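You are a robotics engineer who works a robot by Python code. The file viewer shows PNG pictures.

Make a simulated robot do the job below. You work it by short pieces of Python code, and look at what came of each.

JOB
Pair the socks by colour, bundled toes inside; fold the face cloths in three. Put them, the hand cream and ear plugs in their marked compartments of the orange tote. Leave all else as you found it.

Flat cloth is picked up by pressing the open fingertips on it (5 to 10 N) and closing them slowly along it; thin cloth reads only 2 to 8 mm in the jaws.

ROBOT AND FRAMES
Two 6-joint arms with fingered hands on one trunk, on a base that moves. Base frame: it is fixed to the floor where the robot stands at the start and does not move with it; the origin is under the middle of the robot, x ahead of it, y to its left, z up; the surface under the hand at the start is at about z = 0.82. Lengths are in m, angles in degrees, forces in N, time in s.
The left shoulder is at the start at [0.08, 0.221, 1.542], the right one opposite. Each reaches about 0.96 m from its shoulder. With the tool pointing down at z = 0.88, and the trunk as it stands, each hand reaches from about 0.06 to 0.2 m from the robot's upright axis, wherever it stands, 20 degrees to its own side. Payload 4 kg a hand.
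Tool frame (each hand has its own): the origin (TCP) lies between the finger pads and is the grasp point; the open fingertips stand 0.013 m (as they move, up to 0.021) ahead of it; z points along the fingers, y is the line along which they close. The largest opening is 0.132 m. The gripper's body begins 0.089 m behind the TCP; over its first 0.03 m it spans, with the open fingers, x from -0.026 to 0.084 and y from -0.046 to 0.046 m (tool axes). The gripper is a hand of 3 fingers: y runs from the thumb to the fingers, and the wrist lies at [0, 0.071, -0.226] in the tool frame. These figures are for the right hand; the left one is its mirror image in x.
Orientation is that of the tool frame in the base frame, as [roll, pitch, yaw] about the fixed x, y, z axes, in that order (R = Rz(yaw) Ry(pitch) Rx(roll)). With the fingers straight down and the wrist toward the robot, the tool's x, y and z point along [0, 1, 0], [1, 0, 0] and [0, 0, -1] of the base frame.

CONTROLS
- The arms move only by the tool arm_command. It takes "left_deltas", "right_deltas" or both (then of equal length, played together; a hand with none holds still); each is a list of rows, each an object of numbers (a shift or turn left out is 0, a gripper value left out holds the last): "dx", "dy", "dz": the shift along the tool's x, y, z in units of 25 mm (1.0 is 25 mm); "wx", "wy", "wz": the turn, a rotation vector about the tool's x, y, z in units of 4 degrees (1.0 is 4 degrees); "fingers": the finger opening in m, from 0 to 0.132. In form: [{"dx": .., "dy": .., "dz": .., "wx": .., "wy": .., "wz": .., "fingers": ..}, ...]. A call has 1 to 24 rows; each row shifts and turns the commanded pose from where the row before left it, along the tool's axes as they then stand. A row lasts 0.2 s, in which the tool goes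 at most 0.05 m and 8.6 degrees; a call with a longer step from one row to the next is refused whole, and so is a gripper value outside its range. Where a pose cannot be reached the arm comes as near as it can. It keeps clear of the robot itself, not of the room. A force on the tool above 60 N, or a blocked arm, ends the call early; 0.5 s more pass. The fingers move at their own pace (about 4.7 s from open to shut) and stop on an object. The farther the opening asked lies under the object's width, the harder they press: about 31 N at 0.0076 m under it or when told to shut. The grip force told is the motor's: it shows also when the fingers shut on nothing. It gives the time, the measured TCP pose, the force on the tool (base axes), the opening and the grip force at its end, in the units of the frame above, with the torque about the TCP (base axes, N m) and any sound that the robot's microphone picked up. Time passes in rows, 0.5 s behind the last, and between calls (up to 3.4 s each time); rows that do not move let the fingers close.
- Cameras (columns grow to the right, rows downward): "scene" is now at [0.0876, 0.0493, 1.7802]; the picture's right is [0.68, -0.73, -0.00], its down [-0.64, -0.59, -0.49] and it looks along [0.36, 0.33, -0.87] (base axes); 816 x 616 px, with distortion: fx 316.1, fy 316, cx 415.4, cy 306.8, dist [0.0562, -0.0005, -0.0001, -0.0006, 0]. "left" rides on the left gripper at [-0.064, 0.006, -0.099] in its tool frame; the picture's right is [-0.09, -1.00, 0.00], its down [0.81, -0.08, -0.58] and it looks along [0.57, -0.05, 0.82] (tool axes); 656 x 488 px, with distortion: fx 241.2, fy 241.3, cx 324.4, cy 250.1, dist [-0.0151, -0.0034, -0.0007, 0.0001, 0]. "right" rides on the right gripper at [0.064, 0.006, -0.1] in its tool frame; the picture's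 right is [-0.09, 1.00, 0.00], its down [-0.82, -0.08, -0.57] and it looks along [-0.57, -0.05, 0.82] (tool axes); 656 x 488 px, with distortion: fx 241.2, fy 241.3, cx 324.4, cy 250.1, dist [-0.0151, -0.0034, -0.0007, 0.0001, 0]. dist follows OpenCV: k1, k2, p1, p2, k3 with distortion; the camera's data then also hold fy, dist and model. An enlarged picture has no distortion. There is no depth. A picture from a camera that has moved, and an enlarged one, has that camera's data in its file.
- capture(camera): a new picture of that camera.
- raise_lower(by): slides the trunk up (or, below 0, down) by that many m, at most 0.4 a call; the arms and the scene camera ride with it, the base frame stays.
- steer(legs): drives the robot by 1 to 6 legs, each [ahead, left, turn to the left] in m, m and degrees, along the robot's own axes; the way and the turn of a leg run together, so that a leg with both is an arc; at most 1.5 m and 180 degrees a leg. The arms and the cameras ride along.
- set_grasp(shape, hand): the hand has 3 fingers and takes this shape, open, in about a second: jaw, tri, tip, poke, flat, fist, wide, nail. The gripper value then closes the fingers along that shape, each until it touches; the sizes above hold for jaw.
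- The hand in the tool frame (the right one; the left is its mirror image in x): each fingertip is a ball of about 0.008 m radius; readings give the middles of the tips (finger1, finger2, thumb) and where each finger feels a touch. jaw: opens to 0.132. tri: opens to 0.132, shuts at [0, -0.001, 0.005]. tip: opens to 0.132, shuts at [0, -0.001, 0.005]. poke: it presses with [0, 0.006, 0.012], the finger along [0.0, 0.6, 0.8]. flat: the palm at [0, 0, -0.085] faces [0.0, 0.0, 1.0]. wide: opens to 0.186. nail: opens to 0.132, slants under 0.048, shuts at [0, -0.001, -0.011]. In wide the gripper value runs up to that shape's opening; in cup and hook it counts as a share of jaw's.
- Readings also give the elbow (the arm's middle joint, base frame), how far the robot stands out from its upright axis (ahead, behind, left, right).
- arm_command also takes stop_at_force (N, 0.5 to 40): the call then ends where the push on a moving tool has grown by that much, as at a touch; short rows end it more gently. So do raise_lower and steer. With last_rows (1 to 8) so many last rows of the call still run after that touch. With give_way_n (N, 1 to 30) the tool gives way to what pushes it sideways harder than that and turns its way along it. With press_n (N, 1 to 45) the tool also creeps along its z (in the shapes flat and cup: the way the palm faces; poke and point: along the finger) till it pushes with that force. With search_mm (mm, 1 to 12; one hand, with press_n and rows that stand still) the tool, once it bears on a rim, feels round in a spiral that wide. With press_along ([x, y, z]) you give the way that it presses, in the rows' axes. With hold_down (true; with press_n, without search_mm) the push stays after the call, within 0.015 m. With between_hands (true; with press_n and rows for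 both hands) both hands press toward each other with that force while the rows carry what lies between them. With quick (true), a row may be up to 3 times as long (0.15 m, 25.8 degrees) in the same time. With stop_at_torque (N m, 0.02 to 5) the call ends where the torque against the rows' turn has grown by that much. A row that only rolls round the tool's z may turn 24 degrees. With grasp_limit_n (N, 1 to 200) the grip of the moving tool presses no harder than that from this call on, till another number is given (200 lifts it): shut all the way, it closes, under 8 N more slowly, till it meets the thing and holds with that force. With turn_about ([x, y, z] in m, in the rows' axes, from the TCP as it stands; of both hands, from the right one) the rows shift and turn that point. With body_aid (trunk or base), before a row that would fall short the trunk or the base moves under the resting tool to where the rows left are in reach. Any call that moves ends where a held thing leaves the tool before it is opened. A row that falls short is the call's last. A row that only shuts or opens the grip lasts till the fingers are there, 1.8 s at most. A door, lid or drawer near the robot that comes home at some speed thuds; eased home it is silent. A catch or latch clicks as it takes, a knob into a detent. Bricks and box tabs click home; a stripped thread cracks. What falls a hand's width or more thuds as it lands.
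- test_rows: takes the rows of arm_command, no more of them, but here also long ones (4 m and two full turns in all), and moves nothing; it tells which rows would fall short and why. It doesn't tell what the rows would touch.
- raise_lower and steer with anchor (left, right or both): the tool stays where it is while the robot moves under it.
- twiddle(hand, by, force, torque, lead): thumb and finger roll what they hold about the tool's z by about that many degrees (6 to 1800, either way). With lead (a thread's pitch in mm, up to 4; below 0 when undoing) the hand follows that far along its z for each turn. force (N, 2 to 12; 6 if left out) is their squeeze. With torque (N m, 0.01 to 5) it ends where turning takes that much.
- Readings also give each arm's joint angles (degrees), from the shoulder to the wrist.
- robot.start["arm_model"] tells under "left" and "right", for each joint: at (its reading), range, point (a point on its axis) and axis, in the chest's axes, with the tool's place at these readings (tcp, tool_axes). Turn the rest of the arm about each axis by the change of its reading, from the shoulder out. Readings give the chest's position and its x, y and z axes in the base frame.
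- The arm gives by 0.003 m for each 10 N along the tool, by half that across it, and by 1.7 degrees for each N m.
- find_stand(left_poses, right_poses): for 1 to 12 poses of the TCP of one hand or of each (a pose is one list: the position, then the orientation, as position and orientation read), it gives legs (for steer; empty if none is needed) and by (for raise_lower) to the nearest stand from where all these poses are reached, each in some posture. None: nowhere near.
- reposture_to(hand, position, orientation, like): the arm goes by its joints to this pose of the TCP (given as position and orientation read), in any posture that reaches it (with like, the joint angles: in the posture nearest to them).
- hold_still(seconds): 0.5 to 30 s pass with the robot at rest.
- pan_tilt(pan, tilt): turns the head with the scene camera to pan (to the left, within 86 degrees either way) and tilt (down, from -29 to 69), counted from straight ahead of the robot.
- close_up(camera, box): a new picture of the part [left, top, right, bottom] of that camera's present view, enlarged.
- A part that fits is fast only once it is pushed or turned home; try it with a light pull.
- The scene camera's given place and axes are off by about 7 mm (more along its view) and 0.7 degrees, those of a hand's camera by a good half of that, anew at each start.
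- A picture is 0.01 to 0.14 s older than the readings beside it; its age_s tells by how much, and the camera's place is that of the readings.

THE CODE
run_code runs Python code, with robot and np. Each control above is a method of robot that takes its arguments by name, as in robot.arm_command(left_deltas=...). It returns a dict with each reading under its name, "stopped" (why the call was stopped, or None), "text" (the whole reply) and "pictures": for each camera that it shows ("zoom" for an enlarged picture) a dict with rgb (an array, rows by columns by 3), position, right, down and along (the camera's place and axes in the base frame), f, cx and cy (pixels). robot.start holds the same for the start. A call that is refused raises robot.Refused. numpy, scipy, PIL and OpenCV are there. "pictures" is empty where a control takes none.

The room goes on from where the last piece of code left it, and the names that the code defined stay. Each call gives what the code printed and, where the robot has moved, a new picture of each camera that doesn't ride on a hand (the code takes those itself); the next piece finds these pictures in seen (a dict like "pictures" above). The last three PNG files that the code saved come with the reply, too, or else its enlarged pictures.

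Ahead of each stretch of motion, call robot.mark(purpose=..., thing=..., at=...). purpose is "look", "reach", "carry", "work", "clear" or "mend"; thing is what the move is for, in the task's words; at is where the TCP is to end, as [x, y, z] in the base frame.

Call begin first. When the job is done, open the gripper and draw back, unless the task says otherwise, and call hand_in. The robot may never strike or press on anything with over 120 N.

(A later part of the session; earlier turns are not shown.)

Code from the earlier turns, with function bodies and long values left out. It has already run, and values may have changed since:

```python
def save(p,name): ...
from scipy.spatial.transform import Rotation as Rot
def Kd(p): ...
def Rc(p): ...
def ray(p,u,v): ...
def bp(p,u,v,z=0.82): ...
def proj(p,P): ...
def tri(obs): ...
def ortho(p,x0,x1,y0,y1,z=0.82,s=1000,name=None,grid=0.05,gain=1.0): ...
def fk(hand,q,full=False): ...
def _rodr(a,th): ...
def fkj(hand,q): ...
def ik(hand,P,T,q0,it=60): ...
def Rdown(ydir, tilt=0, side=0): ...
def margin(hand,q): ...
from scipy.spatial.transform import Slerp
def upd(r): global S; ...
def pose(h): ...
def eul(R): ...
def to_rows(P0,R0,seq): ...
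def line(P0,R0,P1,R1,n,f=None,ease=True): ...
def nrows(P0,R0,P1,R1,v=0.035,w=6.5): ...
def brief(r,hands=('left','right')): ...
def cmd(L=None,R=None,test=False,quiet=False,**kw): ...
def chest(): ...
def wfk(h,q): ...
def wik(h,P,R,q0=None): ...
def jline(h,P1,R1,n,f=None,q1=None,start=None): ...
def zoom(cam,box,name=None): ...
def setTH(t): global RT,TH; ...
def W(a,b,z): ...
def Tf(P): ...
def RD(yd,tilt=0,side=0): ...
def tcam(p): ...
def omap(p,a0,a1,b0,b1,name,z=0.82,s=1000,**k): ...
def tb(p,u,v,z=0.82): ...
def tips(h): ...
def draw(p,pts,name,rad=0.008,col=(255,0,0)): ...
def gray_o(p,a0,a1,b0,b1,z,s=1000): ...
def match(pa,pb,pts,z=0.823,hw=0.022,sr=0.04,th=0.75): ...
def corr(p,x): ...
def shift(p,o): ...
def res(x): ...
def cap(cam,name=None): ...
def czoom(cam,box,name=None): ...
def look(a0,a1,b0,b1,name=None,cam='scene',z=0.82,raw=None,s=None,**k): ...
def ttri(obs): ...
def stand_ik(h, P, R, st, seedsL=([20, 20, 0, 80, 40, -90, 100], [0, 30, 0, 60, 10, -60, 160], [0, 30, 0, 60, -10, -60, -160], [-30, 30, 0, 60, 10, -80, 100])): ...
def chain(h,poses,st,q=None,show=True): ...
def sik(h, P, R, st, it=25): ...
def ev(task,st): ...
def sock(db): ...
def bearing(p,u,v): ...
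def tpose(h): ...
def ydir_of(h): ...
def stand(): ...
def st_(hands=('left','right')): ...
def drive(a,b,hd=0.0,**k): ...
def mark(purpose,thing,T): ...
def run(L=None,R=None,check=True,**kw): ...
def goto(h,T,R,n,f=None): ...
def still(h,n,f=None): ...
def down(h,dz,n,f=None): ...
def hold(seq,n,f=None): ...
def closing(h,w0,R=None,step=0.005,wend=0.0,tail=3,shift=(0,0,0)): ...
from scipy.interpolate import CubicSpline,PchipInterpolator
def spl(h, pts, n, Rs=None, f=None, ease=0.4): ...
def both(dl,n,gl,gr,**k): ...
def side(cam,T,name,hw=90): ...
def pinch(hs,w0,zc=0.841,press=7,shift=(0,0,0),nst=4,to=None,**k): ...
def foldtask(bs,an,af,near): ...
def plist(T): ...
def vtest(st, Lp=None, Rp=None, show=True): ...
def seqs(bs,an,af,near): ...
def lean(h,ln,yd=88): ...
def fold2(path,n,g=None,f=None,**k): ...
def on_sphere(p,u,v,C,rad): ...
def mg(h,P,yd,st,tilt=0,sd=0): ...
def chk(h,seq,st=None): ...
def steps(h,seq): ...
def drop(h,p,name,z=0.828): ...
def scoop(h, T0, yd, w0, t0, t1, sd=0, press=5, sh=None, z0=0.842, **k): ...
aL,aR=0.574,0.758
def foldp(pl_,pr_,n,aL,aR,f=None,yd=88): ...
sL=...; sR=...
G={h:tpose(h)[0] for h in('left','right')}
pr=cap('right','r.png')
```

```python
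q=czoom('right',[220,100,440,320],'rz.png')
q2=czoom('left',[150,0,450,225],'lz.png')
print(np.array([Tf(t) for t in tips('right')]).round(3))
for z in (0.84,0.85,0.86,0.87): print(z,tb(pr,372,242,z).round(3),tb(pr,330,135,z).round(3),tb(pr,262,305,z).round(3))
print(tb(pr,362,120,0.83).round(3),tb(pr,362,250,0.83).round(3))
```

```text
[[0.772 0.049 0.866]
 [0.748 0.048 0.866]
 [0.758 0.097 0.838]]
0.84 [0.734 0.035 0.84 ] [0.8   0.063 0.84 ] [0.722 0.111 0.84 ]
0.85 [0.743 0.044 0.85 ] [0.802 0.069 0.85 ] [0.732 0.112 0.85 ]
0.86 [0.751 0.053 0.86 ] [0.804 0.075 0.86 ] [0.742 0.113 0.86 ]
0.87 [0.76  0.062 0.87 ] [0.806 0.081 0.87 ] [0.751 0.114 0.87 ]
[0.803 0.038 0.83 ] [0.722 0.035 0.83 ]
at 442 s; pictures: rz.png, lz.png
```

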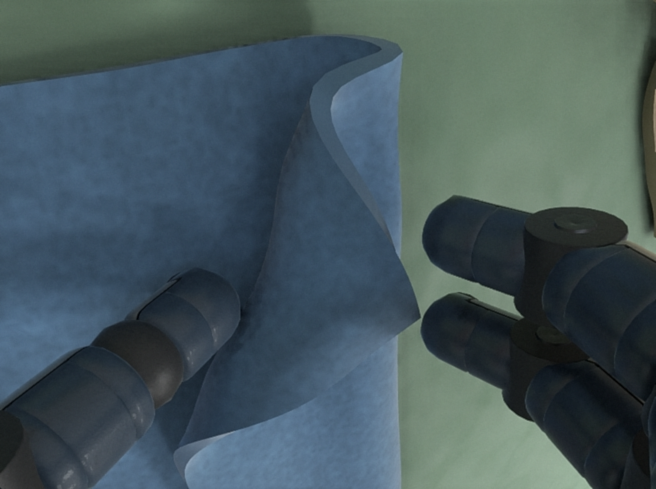

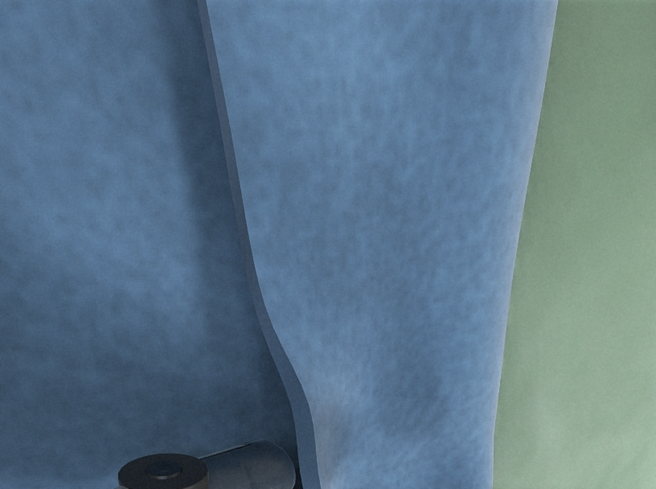

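```python
mark('work','blue face cloth (first fold)',(0.577,0.178,0.856))
sL=spl('left',[(0.575,0.095,0.856),(0.576,0.125,0.857),(0.577,0.155,0.857),(0.577,0.178,0.857)],13,Rs=[lean('left',l) for l in(-27,-20,-10,-3)],f=0.036)
sR=spl('right',[(0.757,0.076,0.851),(0.768,0.11,0.851),(0.776,0.15,0.854),(0.769,0.182,0.857)],13,Rs=[lean('right',l) for l in(-21,-14,-8,-3)],f=0.036)
sR=hold(line(*pose('right'),W(0.757,0.075,0.852),lean('right',-22),2,None),0)+spl('right',[(0.757,0.076,0.851),(0.768,0.11,0.851),(0.776,0.15,0.854),(0.769,0.182,0.857)],12,Rs=[lean('right',l) for l in(-21,-14,-8,-3)],f=None)[1:]
sL=[(P,R,None) for P,R,_ in sL]
print(chk('left',sL),chk('right',sR),steps('left',sL),steps('right',sR))
r=run(sL,sR)
pl=cap('left');pr=cap('right');drop('left',pl,'l.png');drop('right',pr,'r.png')
p=look(0.48,0.88,-0.1,0.32,name='o.png',z=0.823,gain=1.3)
```

```text
[44, 44, 44, 43, 43, 43, 43, 42, 42, 42, 42, 42, 42] [42, 43, 43, 44, 46, 47, 48, 49, 49, 50, 51, 52, 52] (np.float64(0.009), np.float64(2.9)) (np.float64(0.013), np.float64(4.1))
t: 445.5 | left joints allow a turn about the tool's z of: [80.0, -50.0] | right joints allow a turn about the tool's z of: [50.0, -60.0] | stops so far: 1
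left T [0.5769 0.1782 0.8575] yd 88.0 z [-0.   -0.05 -1.  ] F [-0.4 -0.4 -1. ] w 0.0402 g 0.1 q [-15.9, -20.9, 0.0, 100.7, 43.6, -73.1, 93.0]
right T [0.7689 0.182  0.8573] yd -88.1 z [-0.   -0.05 -1.  ] F [ 0.3  0.1 -0.1] w 0.0395 g 0.1 q [-30.2, 18.4, 0.0, 59.3, 36.3, -63.3, 105.8]
at 446 s; pictures: scene, l.png, r.png, o.png
```

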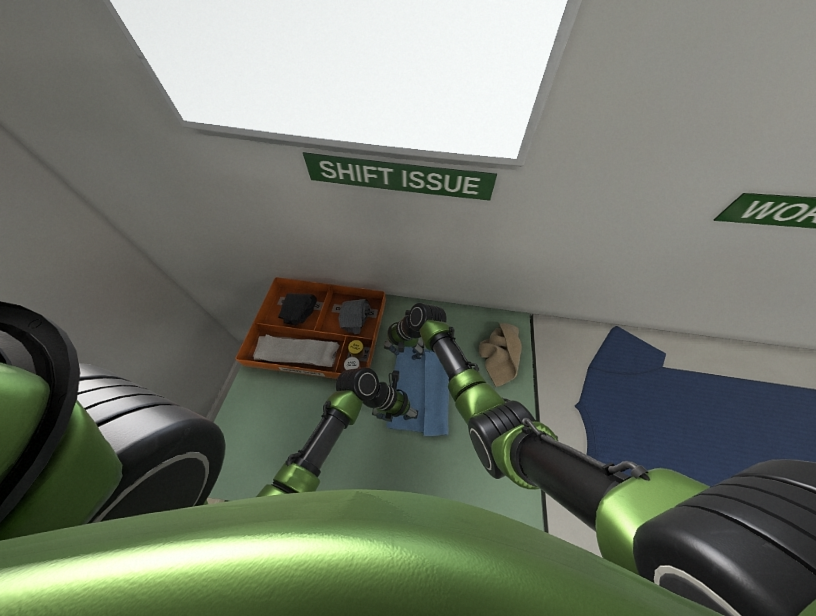

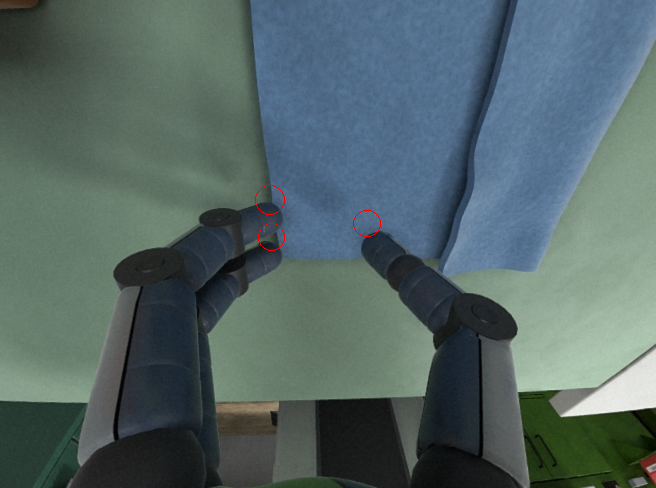

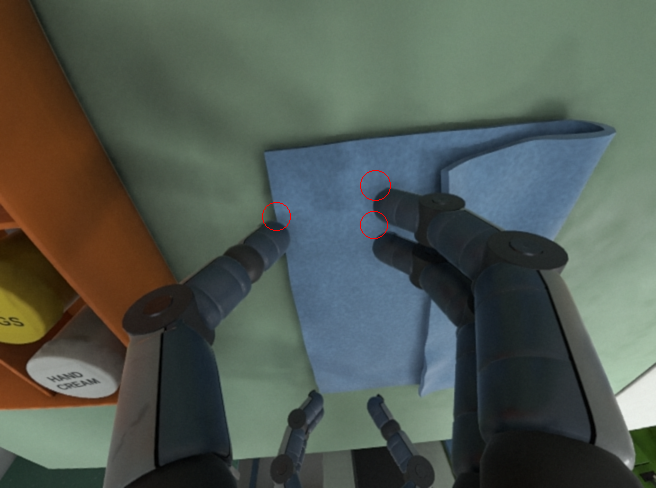

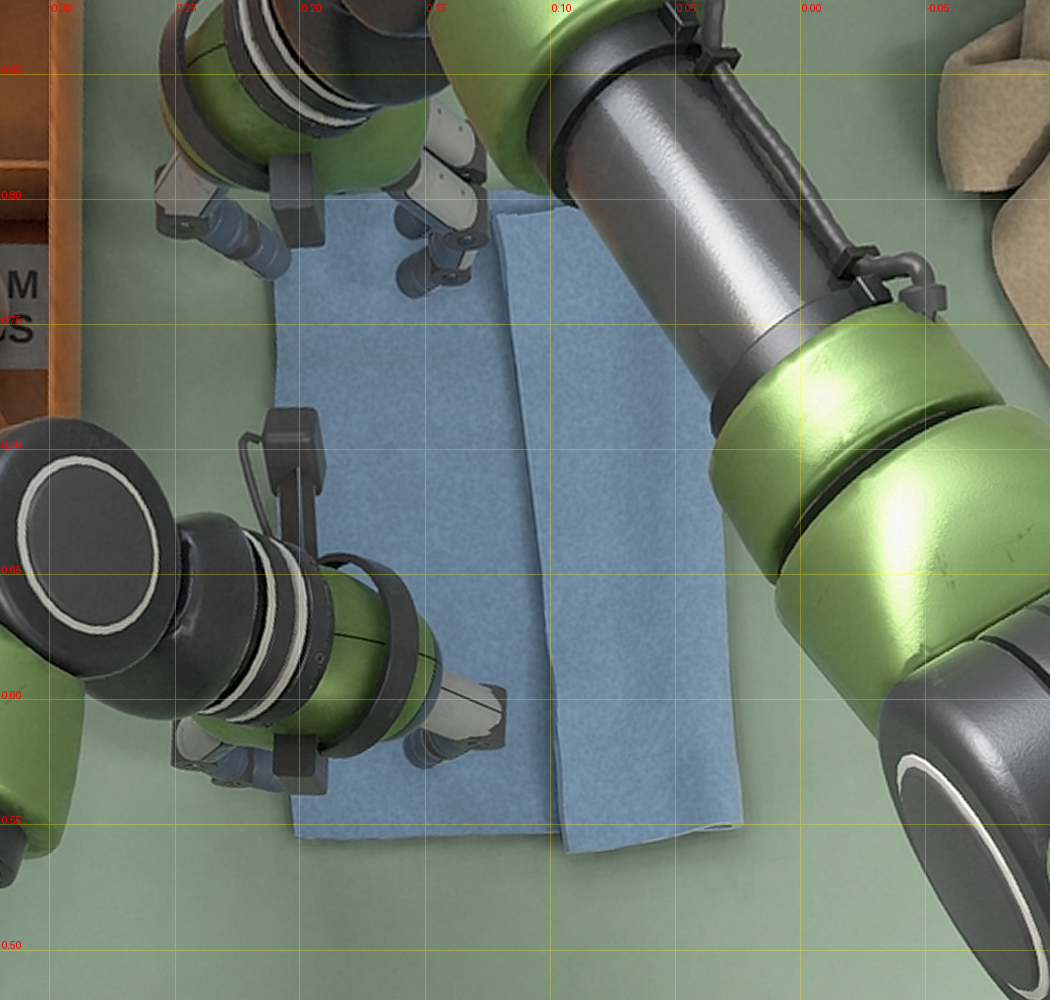

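```python
mark('work','blue face cloth (second fold)',(0.579,0.16,0.836))
r=pinch(['left','right'],0.04,zc=0.842,press=6,shift=(0,-0.016,0),to={'left':(0.580,0.175),'right':(0.768,0.180)},grasp_limit_n=16)
pl=cap('left','l.png');pr=cap('right','r.png')
p=look(0.48,0.88,-0.1,0.32,name='o.png',z=0.823,gain=1.3)
```

```text
t: 449.0 | left_mean force: [-1.21, 1.7, 7.37] | right_mean force: [-1.68, 1.65, 6.96] | left joints allow a turn about the tool's z of: [100.0, -50.0] | right joints allow a turn about the tool's z of: [50.0, -50.0] | stops so far: 1
left T [0.5808 0.1585 0.835 ] yd 88.0 z [ 0.   -0.05 -1.  ] F [-0.8  1.8  7.6] w 0.011 g 16.0 q [-20.1, -18.3, 0.0, 94.8, 44.2, -67.8, 93.7]
right T [0.7693 0.1648 0.8345] yd -88.2 z [-0.   -0.05 -1.  ] F [-1.6  1.9  7.4] w 0.0107 g 15.8 q [-28.2, 18.5, 0.0, 54.8, 38.3, -60.9, 101.0]
at 449 s; pictures: scene, l.png, r.png, o.png
```

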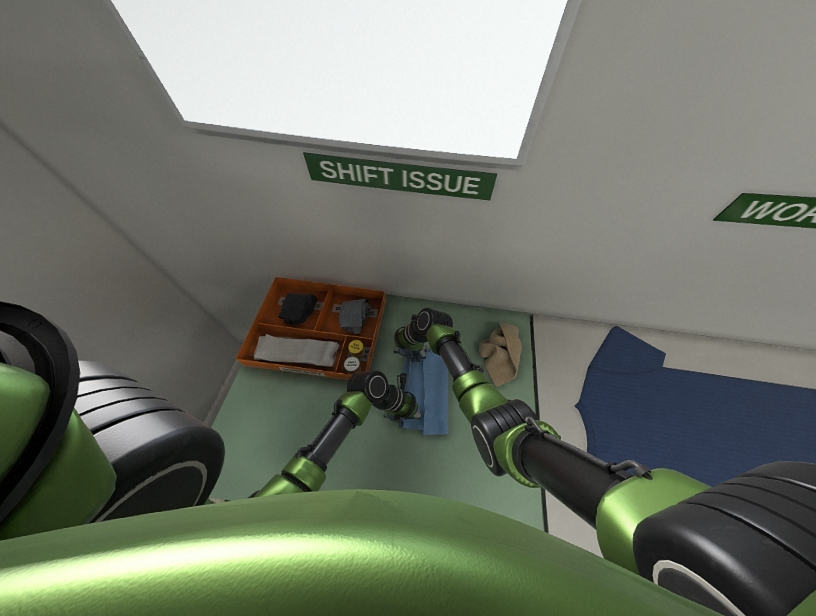

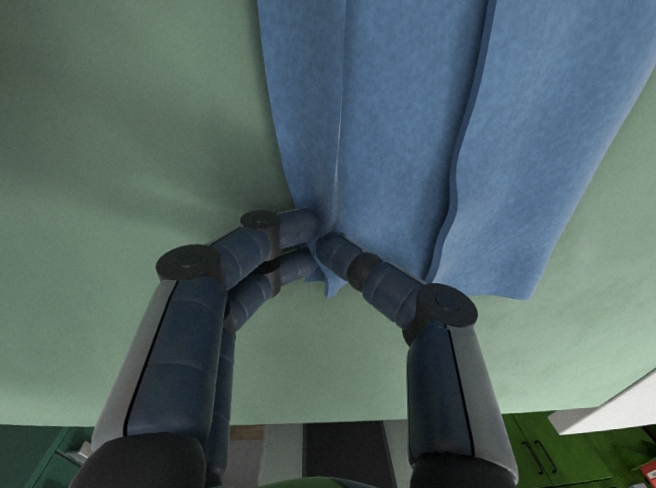

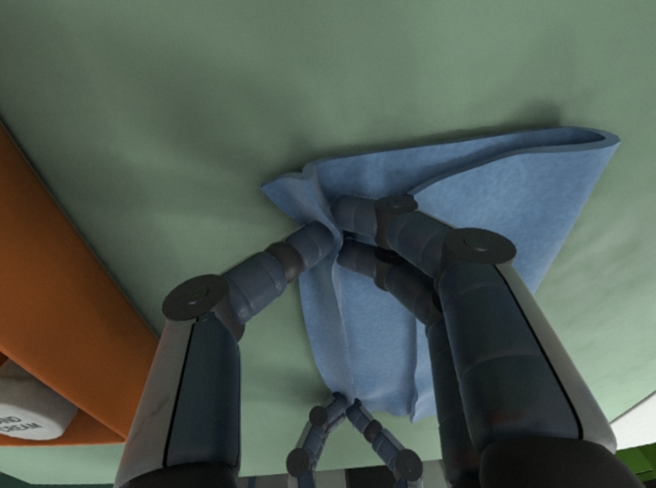

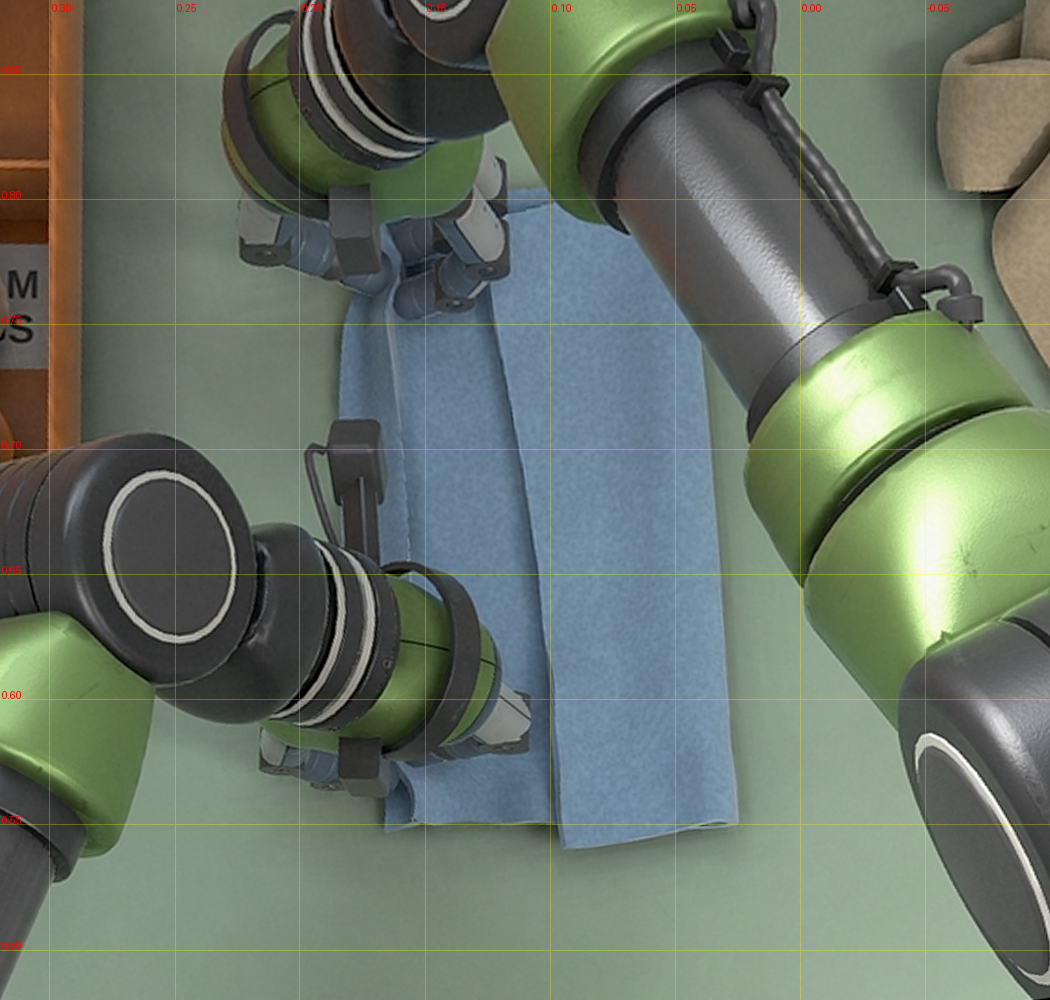

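```python
mark('work','blue face cloth (second fold)',(0.580,0.076,0.865))
sL,sR=foldp([(0.149,0.862,4),(0.119,0.885,18),(0.079,0.883,30),(0.074,0.872,35),(0.076,0.865,35)],
            [(0.156,0.862,4),(0.129,0.885,18),(0.092,0.883,30),(0.087,0.872,35),(0.089,0.865,35)],15,0.581,0.7685)
print(chk('left',sL),chk('right',sR),steps('left',sL),steps('right',sR))
r=run(sL,sR)
pl=cap('left','l.png');pr=cap('right','r.png')
p=look(0.48,0.88,-0.1,0.32,name='o.png',z=0.823,gain=1.3)
```

```text
[47, 47, 46, 46, 45, 43, 42, 40, 39, 37, 34, 32, 30, 29, 30] [53, 52, 50, 49, 47, 45, 43, 42, 40, 37, 35, 34, 32, 31, 32] (np.float64(0.011), np.float64(3.7)) (np.float64(0.011), np.float64(3.8))
t: 452.5 | left joints allow a turn about the tool's z of: [50.0, -20.0] | right joints allow a turn about the tool's z of: [70.0, -120.0] | stops so far: 1
left T [0.5801 0.0753 0.8617] yd 88.0 z [ 0.02  0.58 -0.82] F [ 0.3 -0.9 -0.3] w 0.0075 g 15.5 q [-55.4, 2.5, 0.0, 80.2, 2.9, -78.9, 142.9]
right T [0.7681 0.0869 0.8616] yd -88.0 z [-0.02  0.57 -0.82] F [ 0.6 -0.1 -0.5] w 0.0075 g 15.8 q [-2.5, 13.2, 0.0, 51.9, 76.6, -83.1, 65.9]
at 452 s; pictures: scene, l.png, r.png, o.png
```

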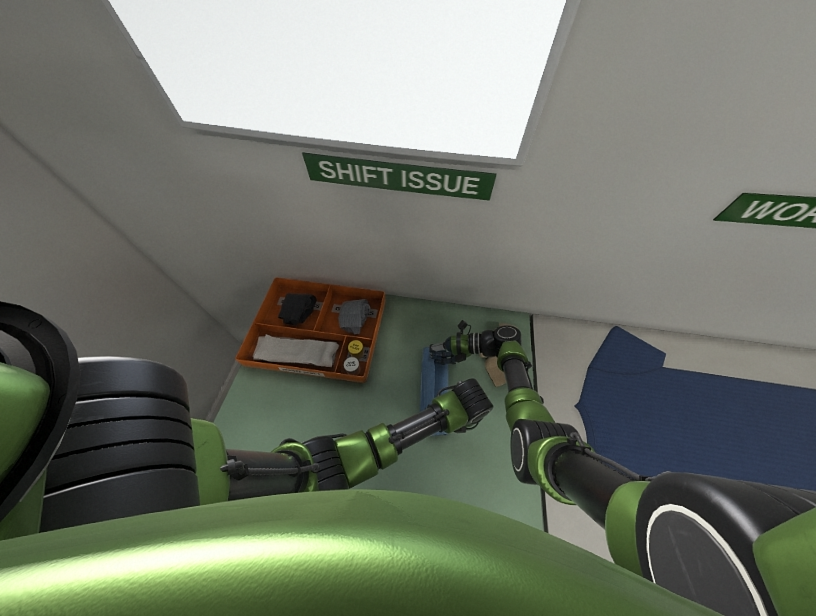

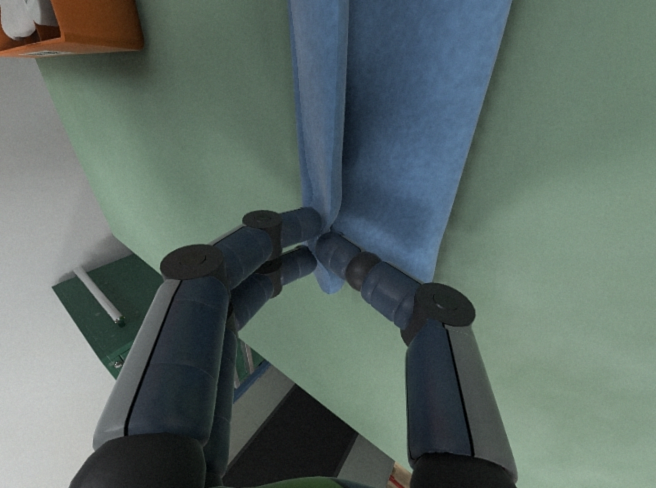

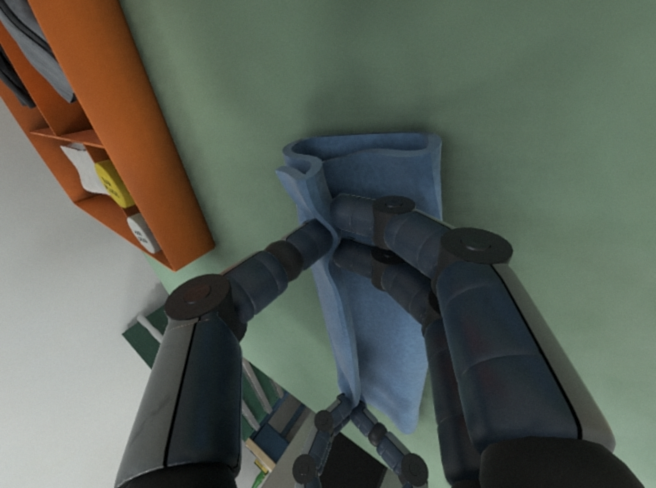

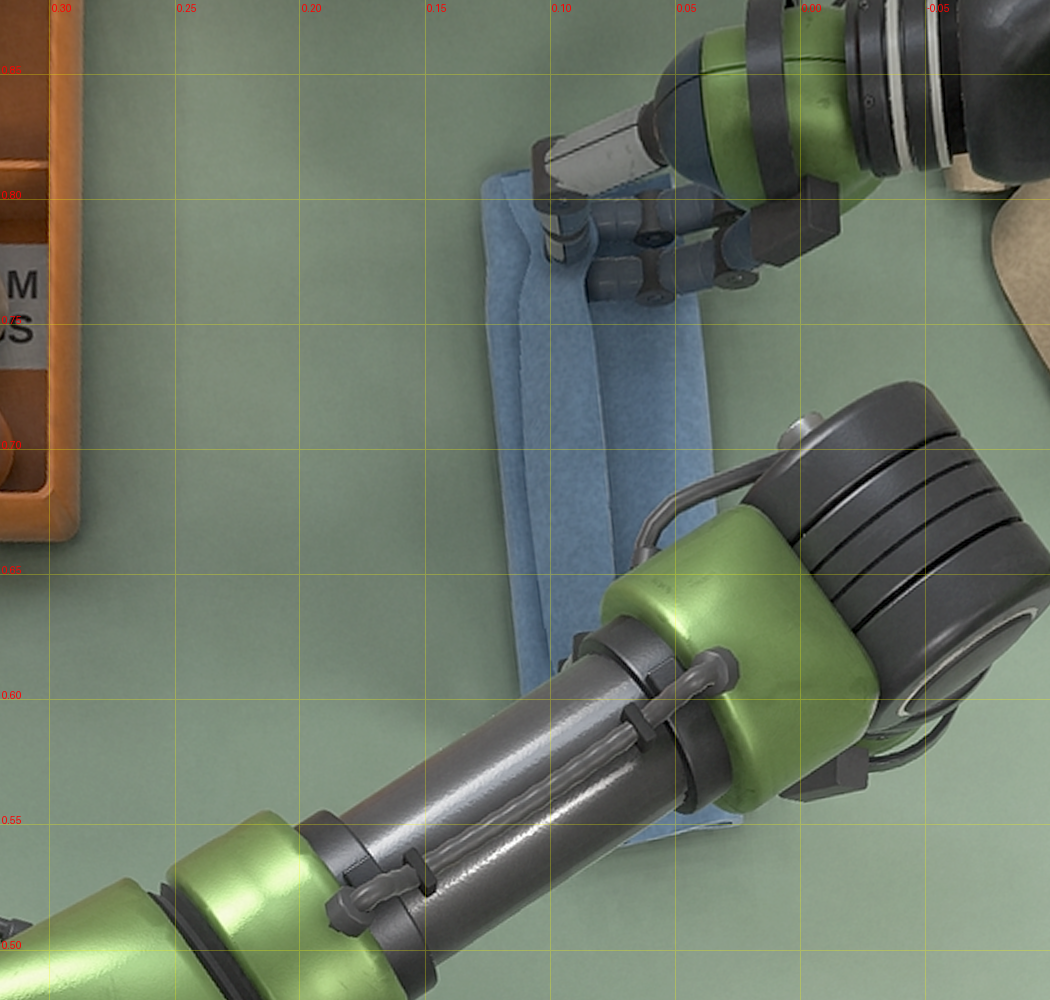

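```python
mark('work','blue face cloth (second fold)',(0.580,0.064,0.864))
G={h:tpose(h)[0] for h in('left','right')}
sL=spl('left',[(0.580,0.074,0.863),(0.580,0.064,0.864)],6,Rs=[lean('left',33),lean('left',27)],f=0.04)
sR=spl('right',[(0.768,0.086,0.863),(0.768,0.076,0.864)],6,Rs=[lean('right',33),lean('right',27)],f=0.04)
r=run(sL,sR,grasp_limit_n=200)
pl=cap('left','l.png');pr=cap('right','r.png')
p=look(0.48,0.88,-0.1,0.32,name='o.png',z=0.823,gain=1.3)
```

```text
t: 454.9 | left joints allow a turn about the tool's z of: [60.0, -20.0] | right joints allow a turn about the tool's z of: [80.0, -130.0] | stops so far: 1
left T [0.5803 0.0645 0.8641] yd 88.2 z [ 0.02  0.45 -0.89] F [-0.4 -0.5 -1.1] w 0.0411 g 0.0 q [-53.3, -0.8, 0.0, 85.7, 8.3, -74.6, 139.7]
right T [0.7683 0.0766 0.8644] yd -88.2 z [-0.02  0.45 -0.89] F [-0.2  0.5 -0.5] w 0.0398 g 0.1 q [-4.1, 10.8, 0.0, 60.5, 68.7, -81.0, 73.6]
at 455 s; pictures: scene, l.png, r.png, o.png
```

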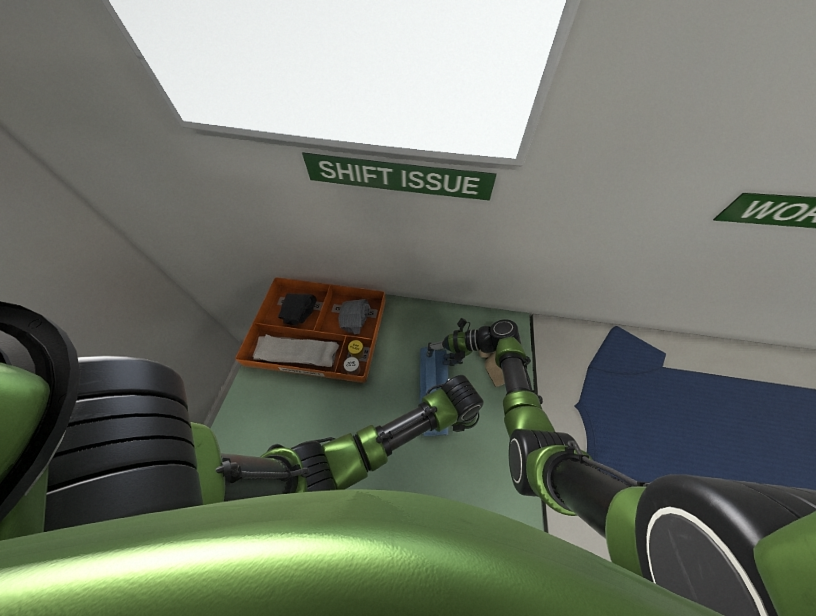

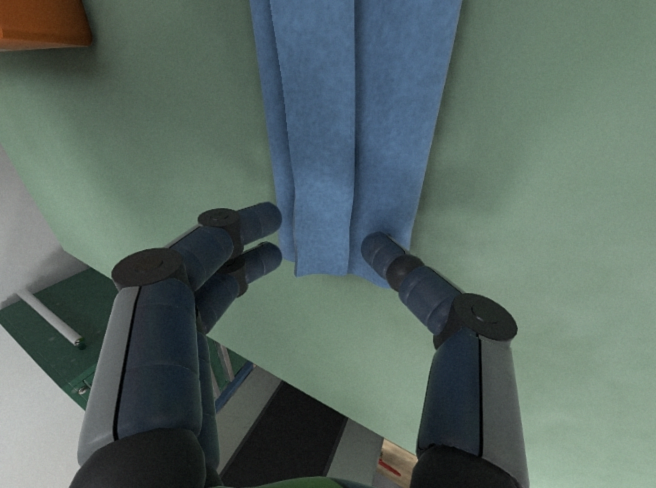

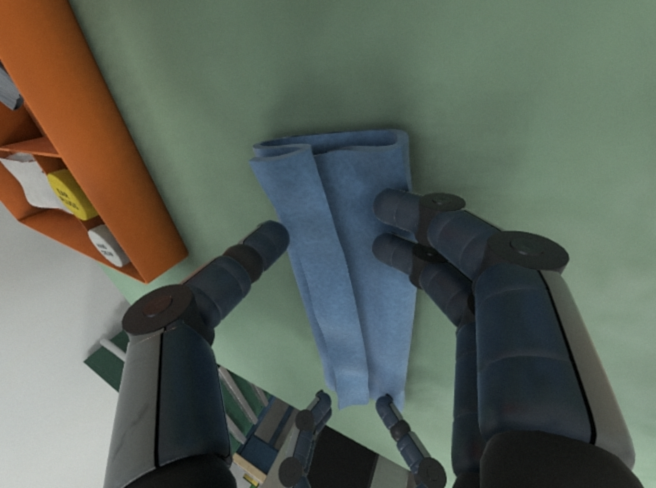

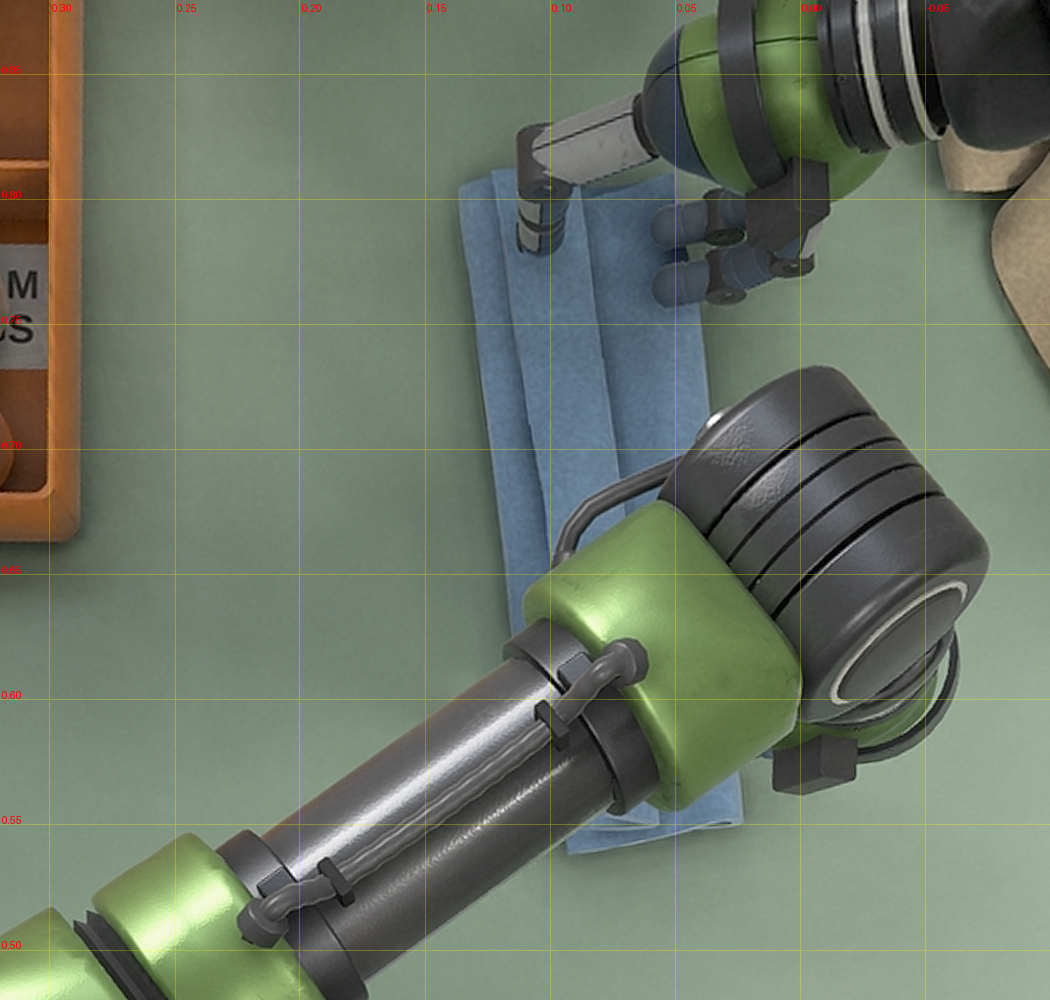

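```python
q=czoom('right',[235,105,425,247],'rz.png')
q2=czoom('left',[240,170,420,305],'lz.png')
ps=look(0.74,0.84,0.03,0.16,z=0.825,raw='raw.png')
print(np.array([Tf(t) for t in tips('right')]).round(3),np.array([Tf(t) for t in tips('left')]).round(3))
```

```text
[[0.781 0.054 0.848]
 [0.757 0.054 0.848]
 [0.768 0.105 0.874]] [[0.593 0.091 0.872]
 [0.57  0.092 0.872]
 [0.579 0.041 0.847]]
at 455 s; pictures: rz.png, lz.png, raw.png
```

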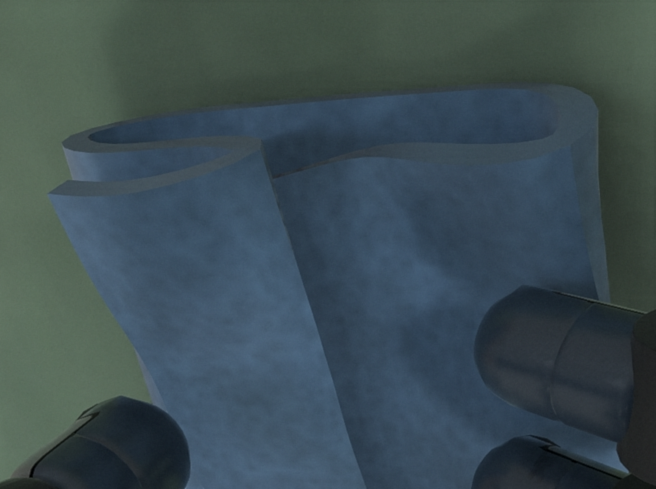

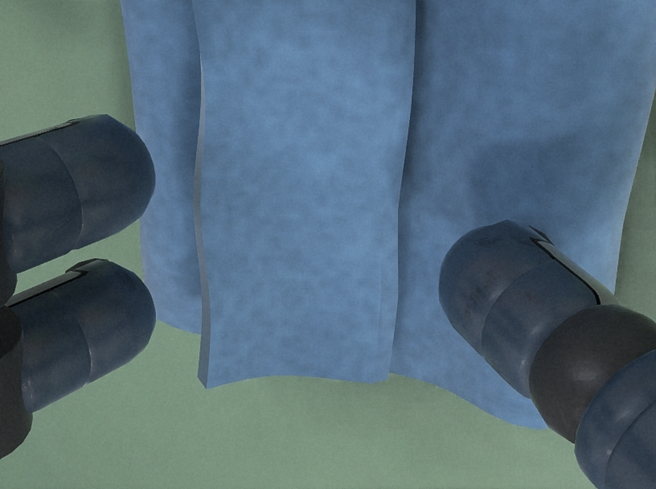

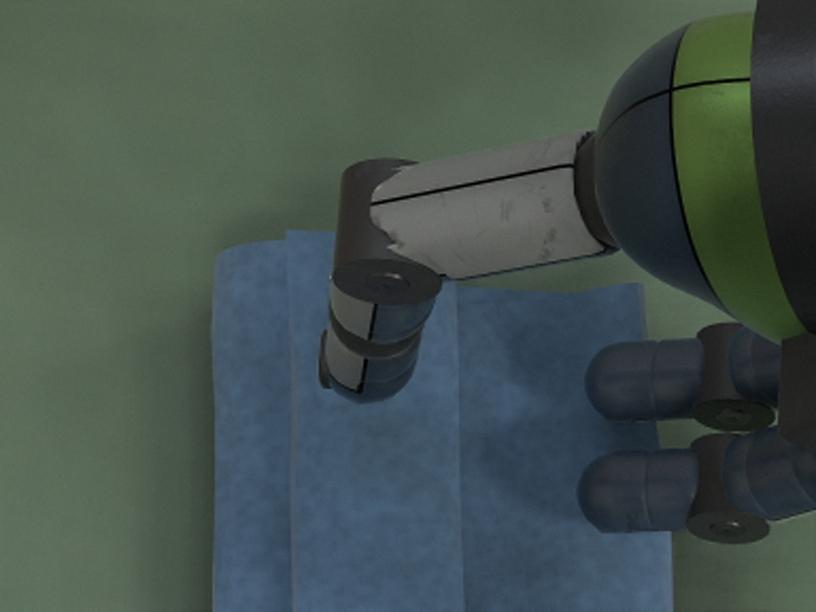

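```python
print('flap corner',ttri([(q,49,194),(ps,287,231)]))
print('apex',ttri([(q,63,146),(ps,217,255)]))
print('first fold top',ttri([(q,572,148),(ps,641,284)]))
for z in(0.835,0.84,0.845,0.85): print(z,'near flap edge',tb(q2,205,387,z).round(4),tb(q2,202,200,z).round(4),'loop',tb(q2,400,200,z).round(4),'apex',tb(q2,140,200,z).round(4),'far loop',tb(q,265,160,z).round(4))
```

```text
flap corner (array([0.7977, 0.1229, 0.855 ]), array([0.0012, 0.0012]))
apex (array([0.799 , 0.1362, 0.8359]), array([0.001, 0.001]))
first fold top (array([0.8037, 0.0526, 0.8383]), array([0.0012, 0.0012]))
0.835 near flap edge [0.5271 0.0974 0.835 ] [0.5712 0.0978 0.835 ] loop [0.5822 0.0608 0.835 ] apex [0.5671 0.1116 0.835 ] far loop [0.7993 0.099  0.835 ]
0.84 near flap edge [0.5322 0.0943 0.84  ] [0.5744 0.0947 0.84  ] loop [0.5849 0.0592 0.84  ] apex [0.5705 0.1078 0.84  ] far loop [0.8007 0.0961 0.84  ]
0.845 near flap edge [0.5373 0.0911 0.845 ] [0.5776 0.0915 0.845 ] loop [0.5877 0.0576 0.845 ] apex [0.5739 0.1041 0.845 ] far loop [0.8022 0.0931 0.845 ]
0.85 near flap edge [0.5424 0.088  0.85  ] [0.5809 0.0883 0.85  ] loop [0.5905 0.056  0.85  ] apex [0.5773 0.1003 0.85  ] far loop [0.8037 0.0902 0.85  ]
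at 455 s; pictures: none, as the robot has not moved
```

```python
def bytip(h,a,b,z,ln,outer_plus_b=True,w=0.04,yd=88):
    R=lean(h,ln,yd);sg=1 if h=='left' else -1
    y=(w/2+0.008)*sg*(1 if outer_plus_b else -1)
    return tuple(Tf(W(a,b,z)-R@np.array([0,y,0.005]))),R
def tipspl(h,a,path,n,plus=True,w=0.04,ease=0.3):
    X=[bytip(h,a,b,z,l,plus,w) for b,z,l in path]
    # evenly timed way points
    P0,R0=pose(h);P=np.array([P0]+[W(*x[0]) for x in X]);Rs=[R0]+[x[1] for x in X]
    d=np.array([max(np.linalg.norm(P[i+1]-P[i])/0.012,np.degrees(Rot.from_matrix(Rs[i].T@Rs[i+1]).magnitude())/6.0,0.3) for i in range(len(X))])
    s=np.r_[0,np.cumsum(d)]/d.sum();cs=PchipInterpolator(s,P);sl=Slerp(s,Rot.from_matrix(Rs))
    return [(np.array(cs(i/n)),sl(min(1,i/n)).as_matrix(),None) for i in range(1,n+1)]
mark('work','blue face cloth (lay the edge over)',(0.58,-0.012,0.87))
pR=[(0.134,0.869,8),(0.139,0.8465,-8),(0.115,0.846,-9),(0.085,0.850,-9),(0.06,0.852,-8),(0.04,0.864,-6)]
pL=[(0.103,0.868,8),(0.105,0.8455,-8),(0.083,0.845,-9),(0.055,0.849,-9),(0.033,0.851,-8),(0.013,0.864,-6)]
sL=tipspl('left',0.58,pL,19);sR=tipspl('right',0.768,pR,19)
print(chk('left',sL),chk('right',sR),steps('left',sL),steps('right',sR))
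print([Tf(P+R@np.array([0,-0.028,0.005]))[1:].round(3).tolist() for P,R,_ in sR])
print([Tf(P+R@np.array([0,0.028,0.005]))[1:].round(3).tolist() for P,R,_ in sR])
r=run(sL,sR)
pl=cap('left','l.png');pr=cap('right','r.png')
p=look(0.48,0.88,-0.1,0.32,name='o.png',z=0.823,gain=1.3)
```

```text
[35, 38, 42, 46, 51, 51, 52, 51, 51, 52, 53, 54, 54, 55, 56, 57, 57, 55, 52] [37, 39, 41, 42, 43, 45, 46, 46, 45, 44, 43, 42, 41, 41, 40, 39, 38, 37, 35] (np.float64(0.011), np.float64(4.4)) (np.float64(0.012), np.float64(4.5))
[[0.114, 0.874], [0.122, 0.873], [0.129, 0.872], [0.133, 0.869], [0.136, 0.865], [0.138, 0.857], [0.139, 0.85], [0.138, 0.846], [0.13, 0.846], [0.118, 0.846], [0.109, 0.846], [0.1, 0.848], [0.091, 0.849], [0.082, 0.85], [0.073, 0.851], [0.064, 0.852], [0.055, 0.853], [0.048, 0.858], [0.04, 0.864]]
[[0.062, 0.852], [0.069, 0.856], [0.074, 0.859], [0.078, 0.861], [0.08, 0.861], [0.082, 0.858], [0.083, 0.854], [0.083, 0.854], [0.075, 0.855], [0.063, 0.855], [0.054, 0.855], [0.045, 0.856], [0.036, 0.858], [0.027, 0.859], [0.018, 0.859], [0.009, 0.859], [0.0, 0.861], [-0.008, 0.864], [-0.016, 0.87]]
t: 459.2 | left joints allow a turn about the tool's z of: [70.0, -30.0] | right joints allow a turn about the tool's z of: [60.0, -80.0] | stops so far: 1
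left T [ 0.5785 -0.0142  0.8712] yd 87.9 z [-0.01 -0.1  -0.99] F [-0.7 -0.1 -1.1] w 0.0413 g 0.1 q [-47.1, -6.4, 0.0, 90.0, 38.9, -54.4, 120.0]
right T [0.7682 0.0127 0.8721] yd -87.8 z [ 0.01 -0.1  -0.99] F [ 0.3  0.5 -0.9] w 0.0398 g 0.1 q [-11.7, 6.9, 0.0, 77.9, 33.9, -79.9, 94.7]
at 459 s; pictures: scene, l.png, r.png, o.png
```

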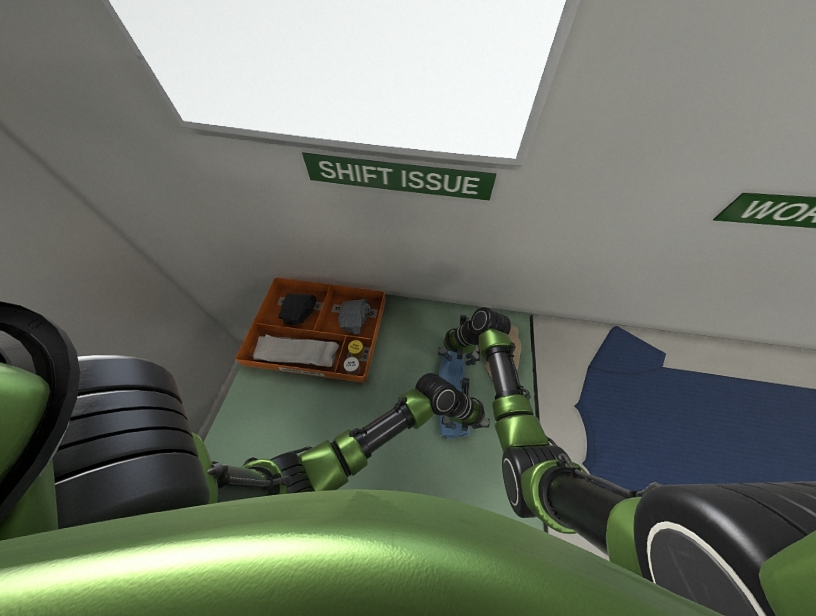

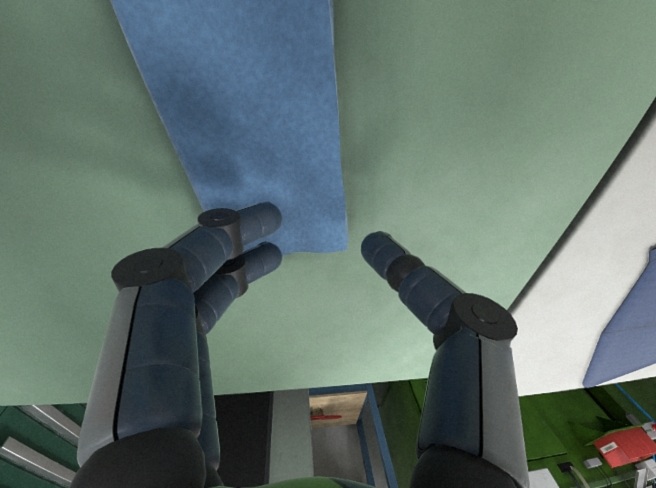

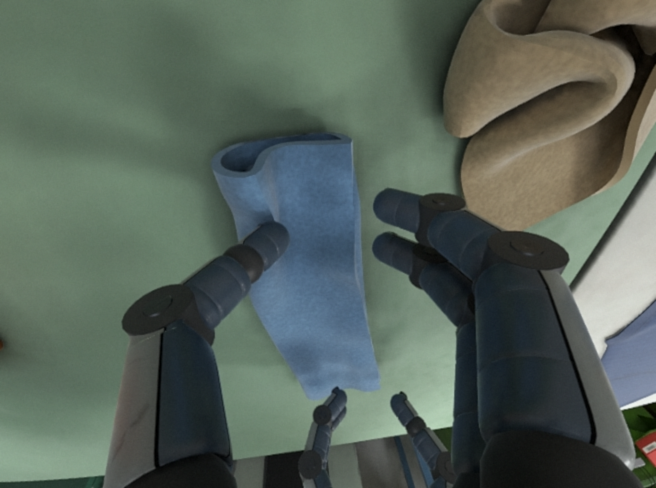

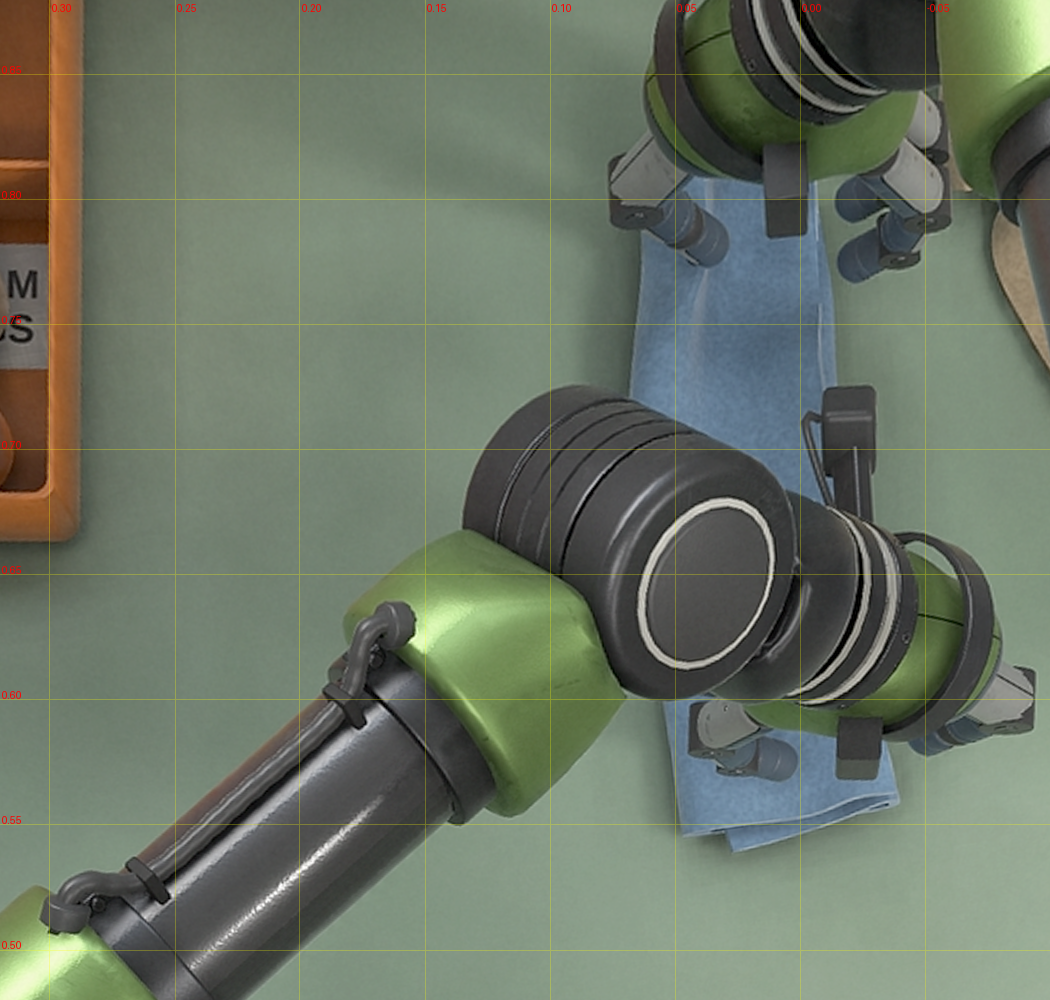

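```python
q=czoom('right',[195,110,385,252],'rz.png')
omap(pl,0.52,0.72,-0.08,0.12,'ol.png',z=0.835,s=4000,gain=1.4)
omap(pr,0.55,0.85,-0.10,0.14,'or.png',z=0.835,s=3000,gain=1.4)
```

```text
at 459 s; pictures: rz.png, ol.png, or.png
```

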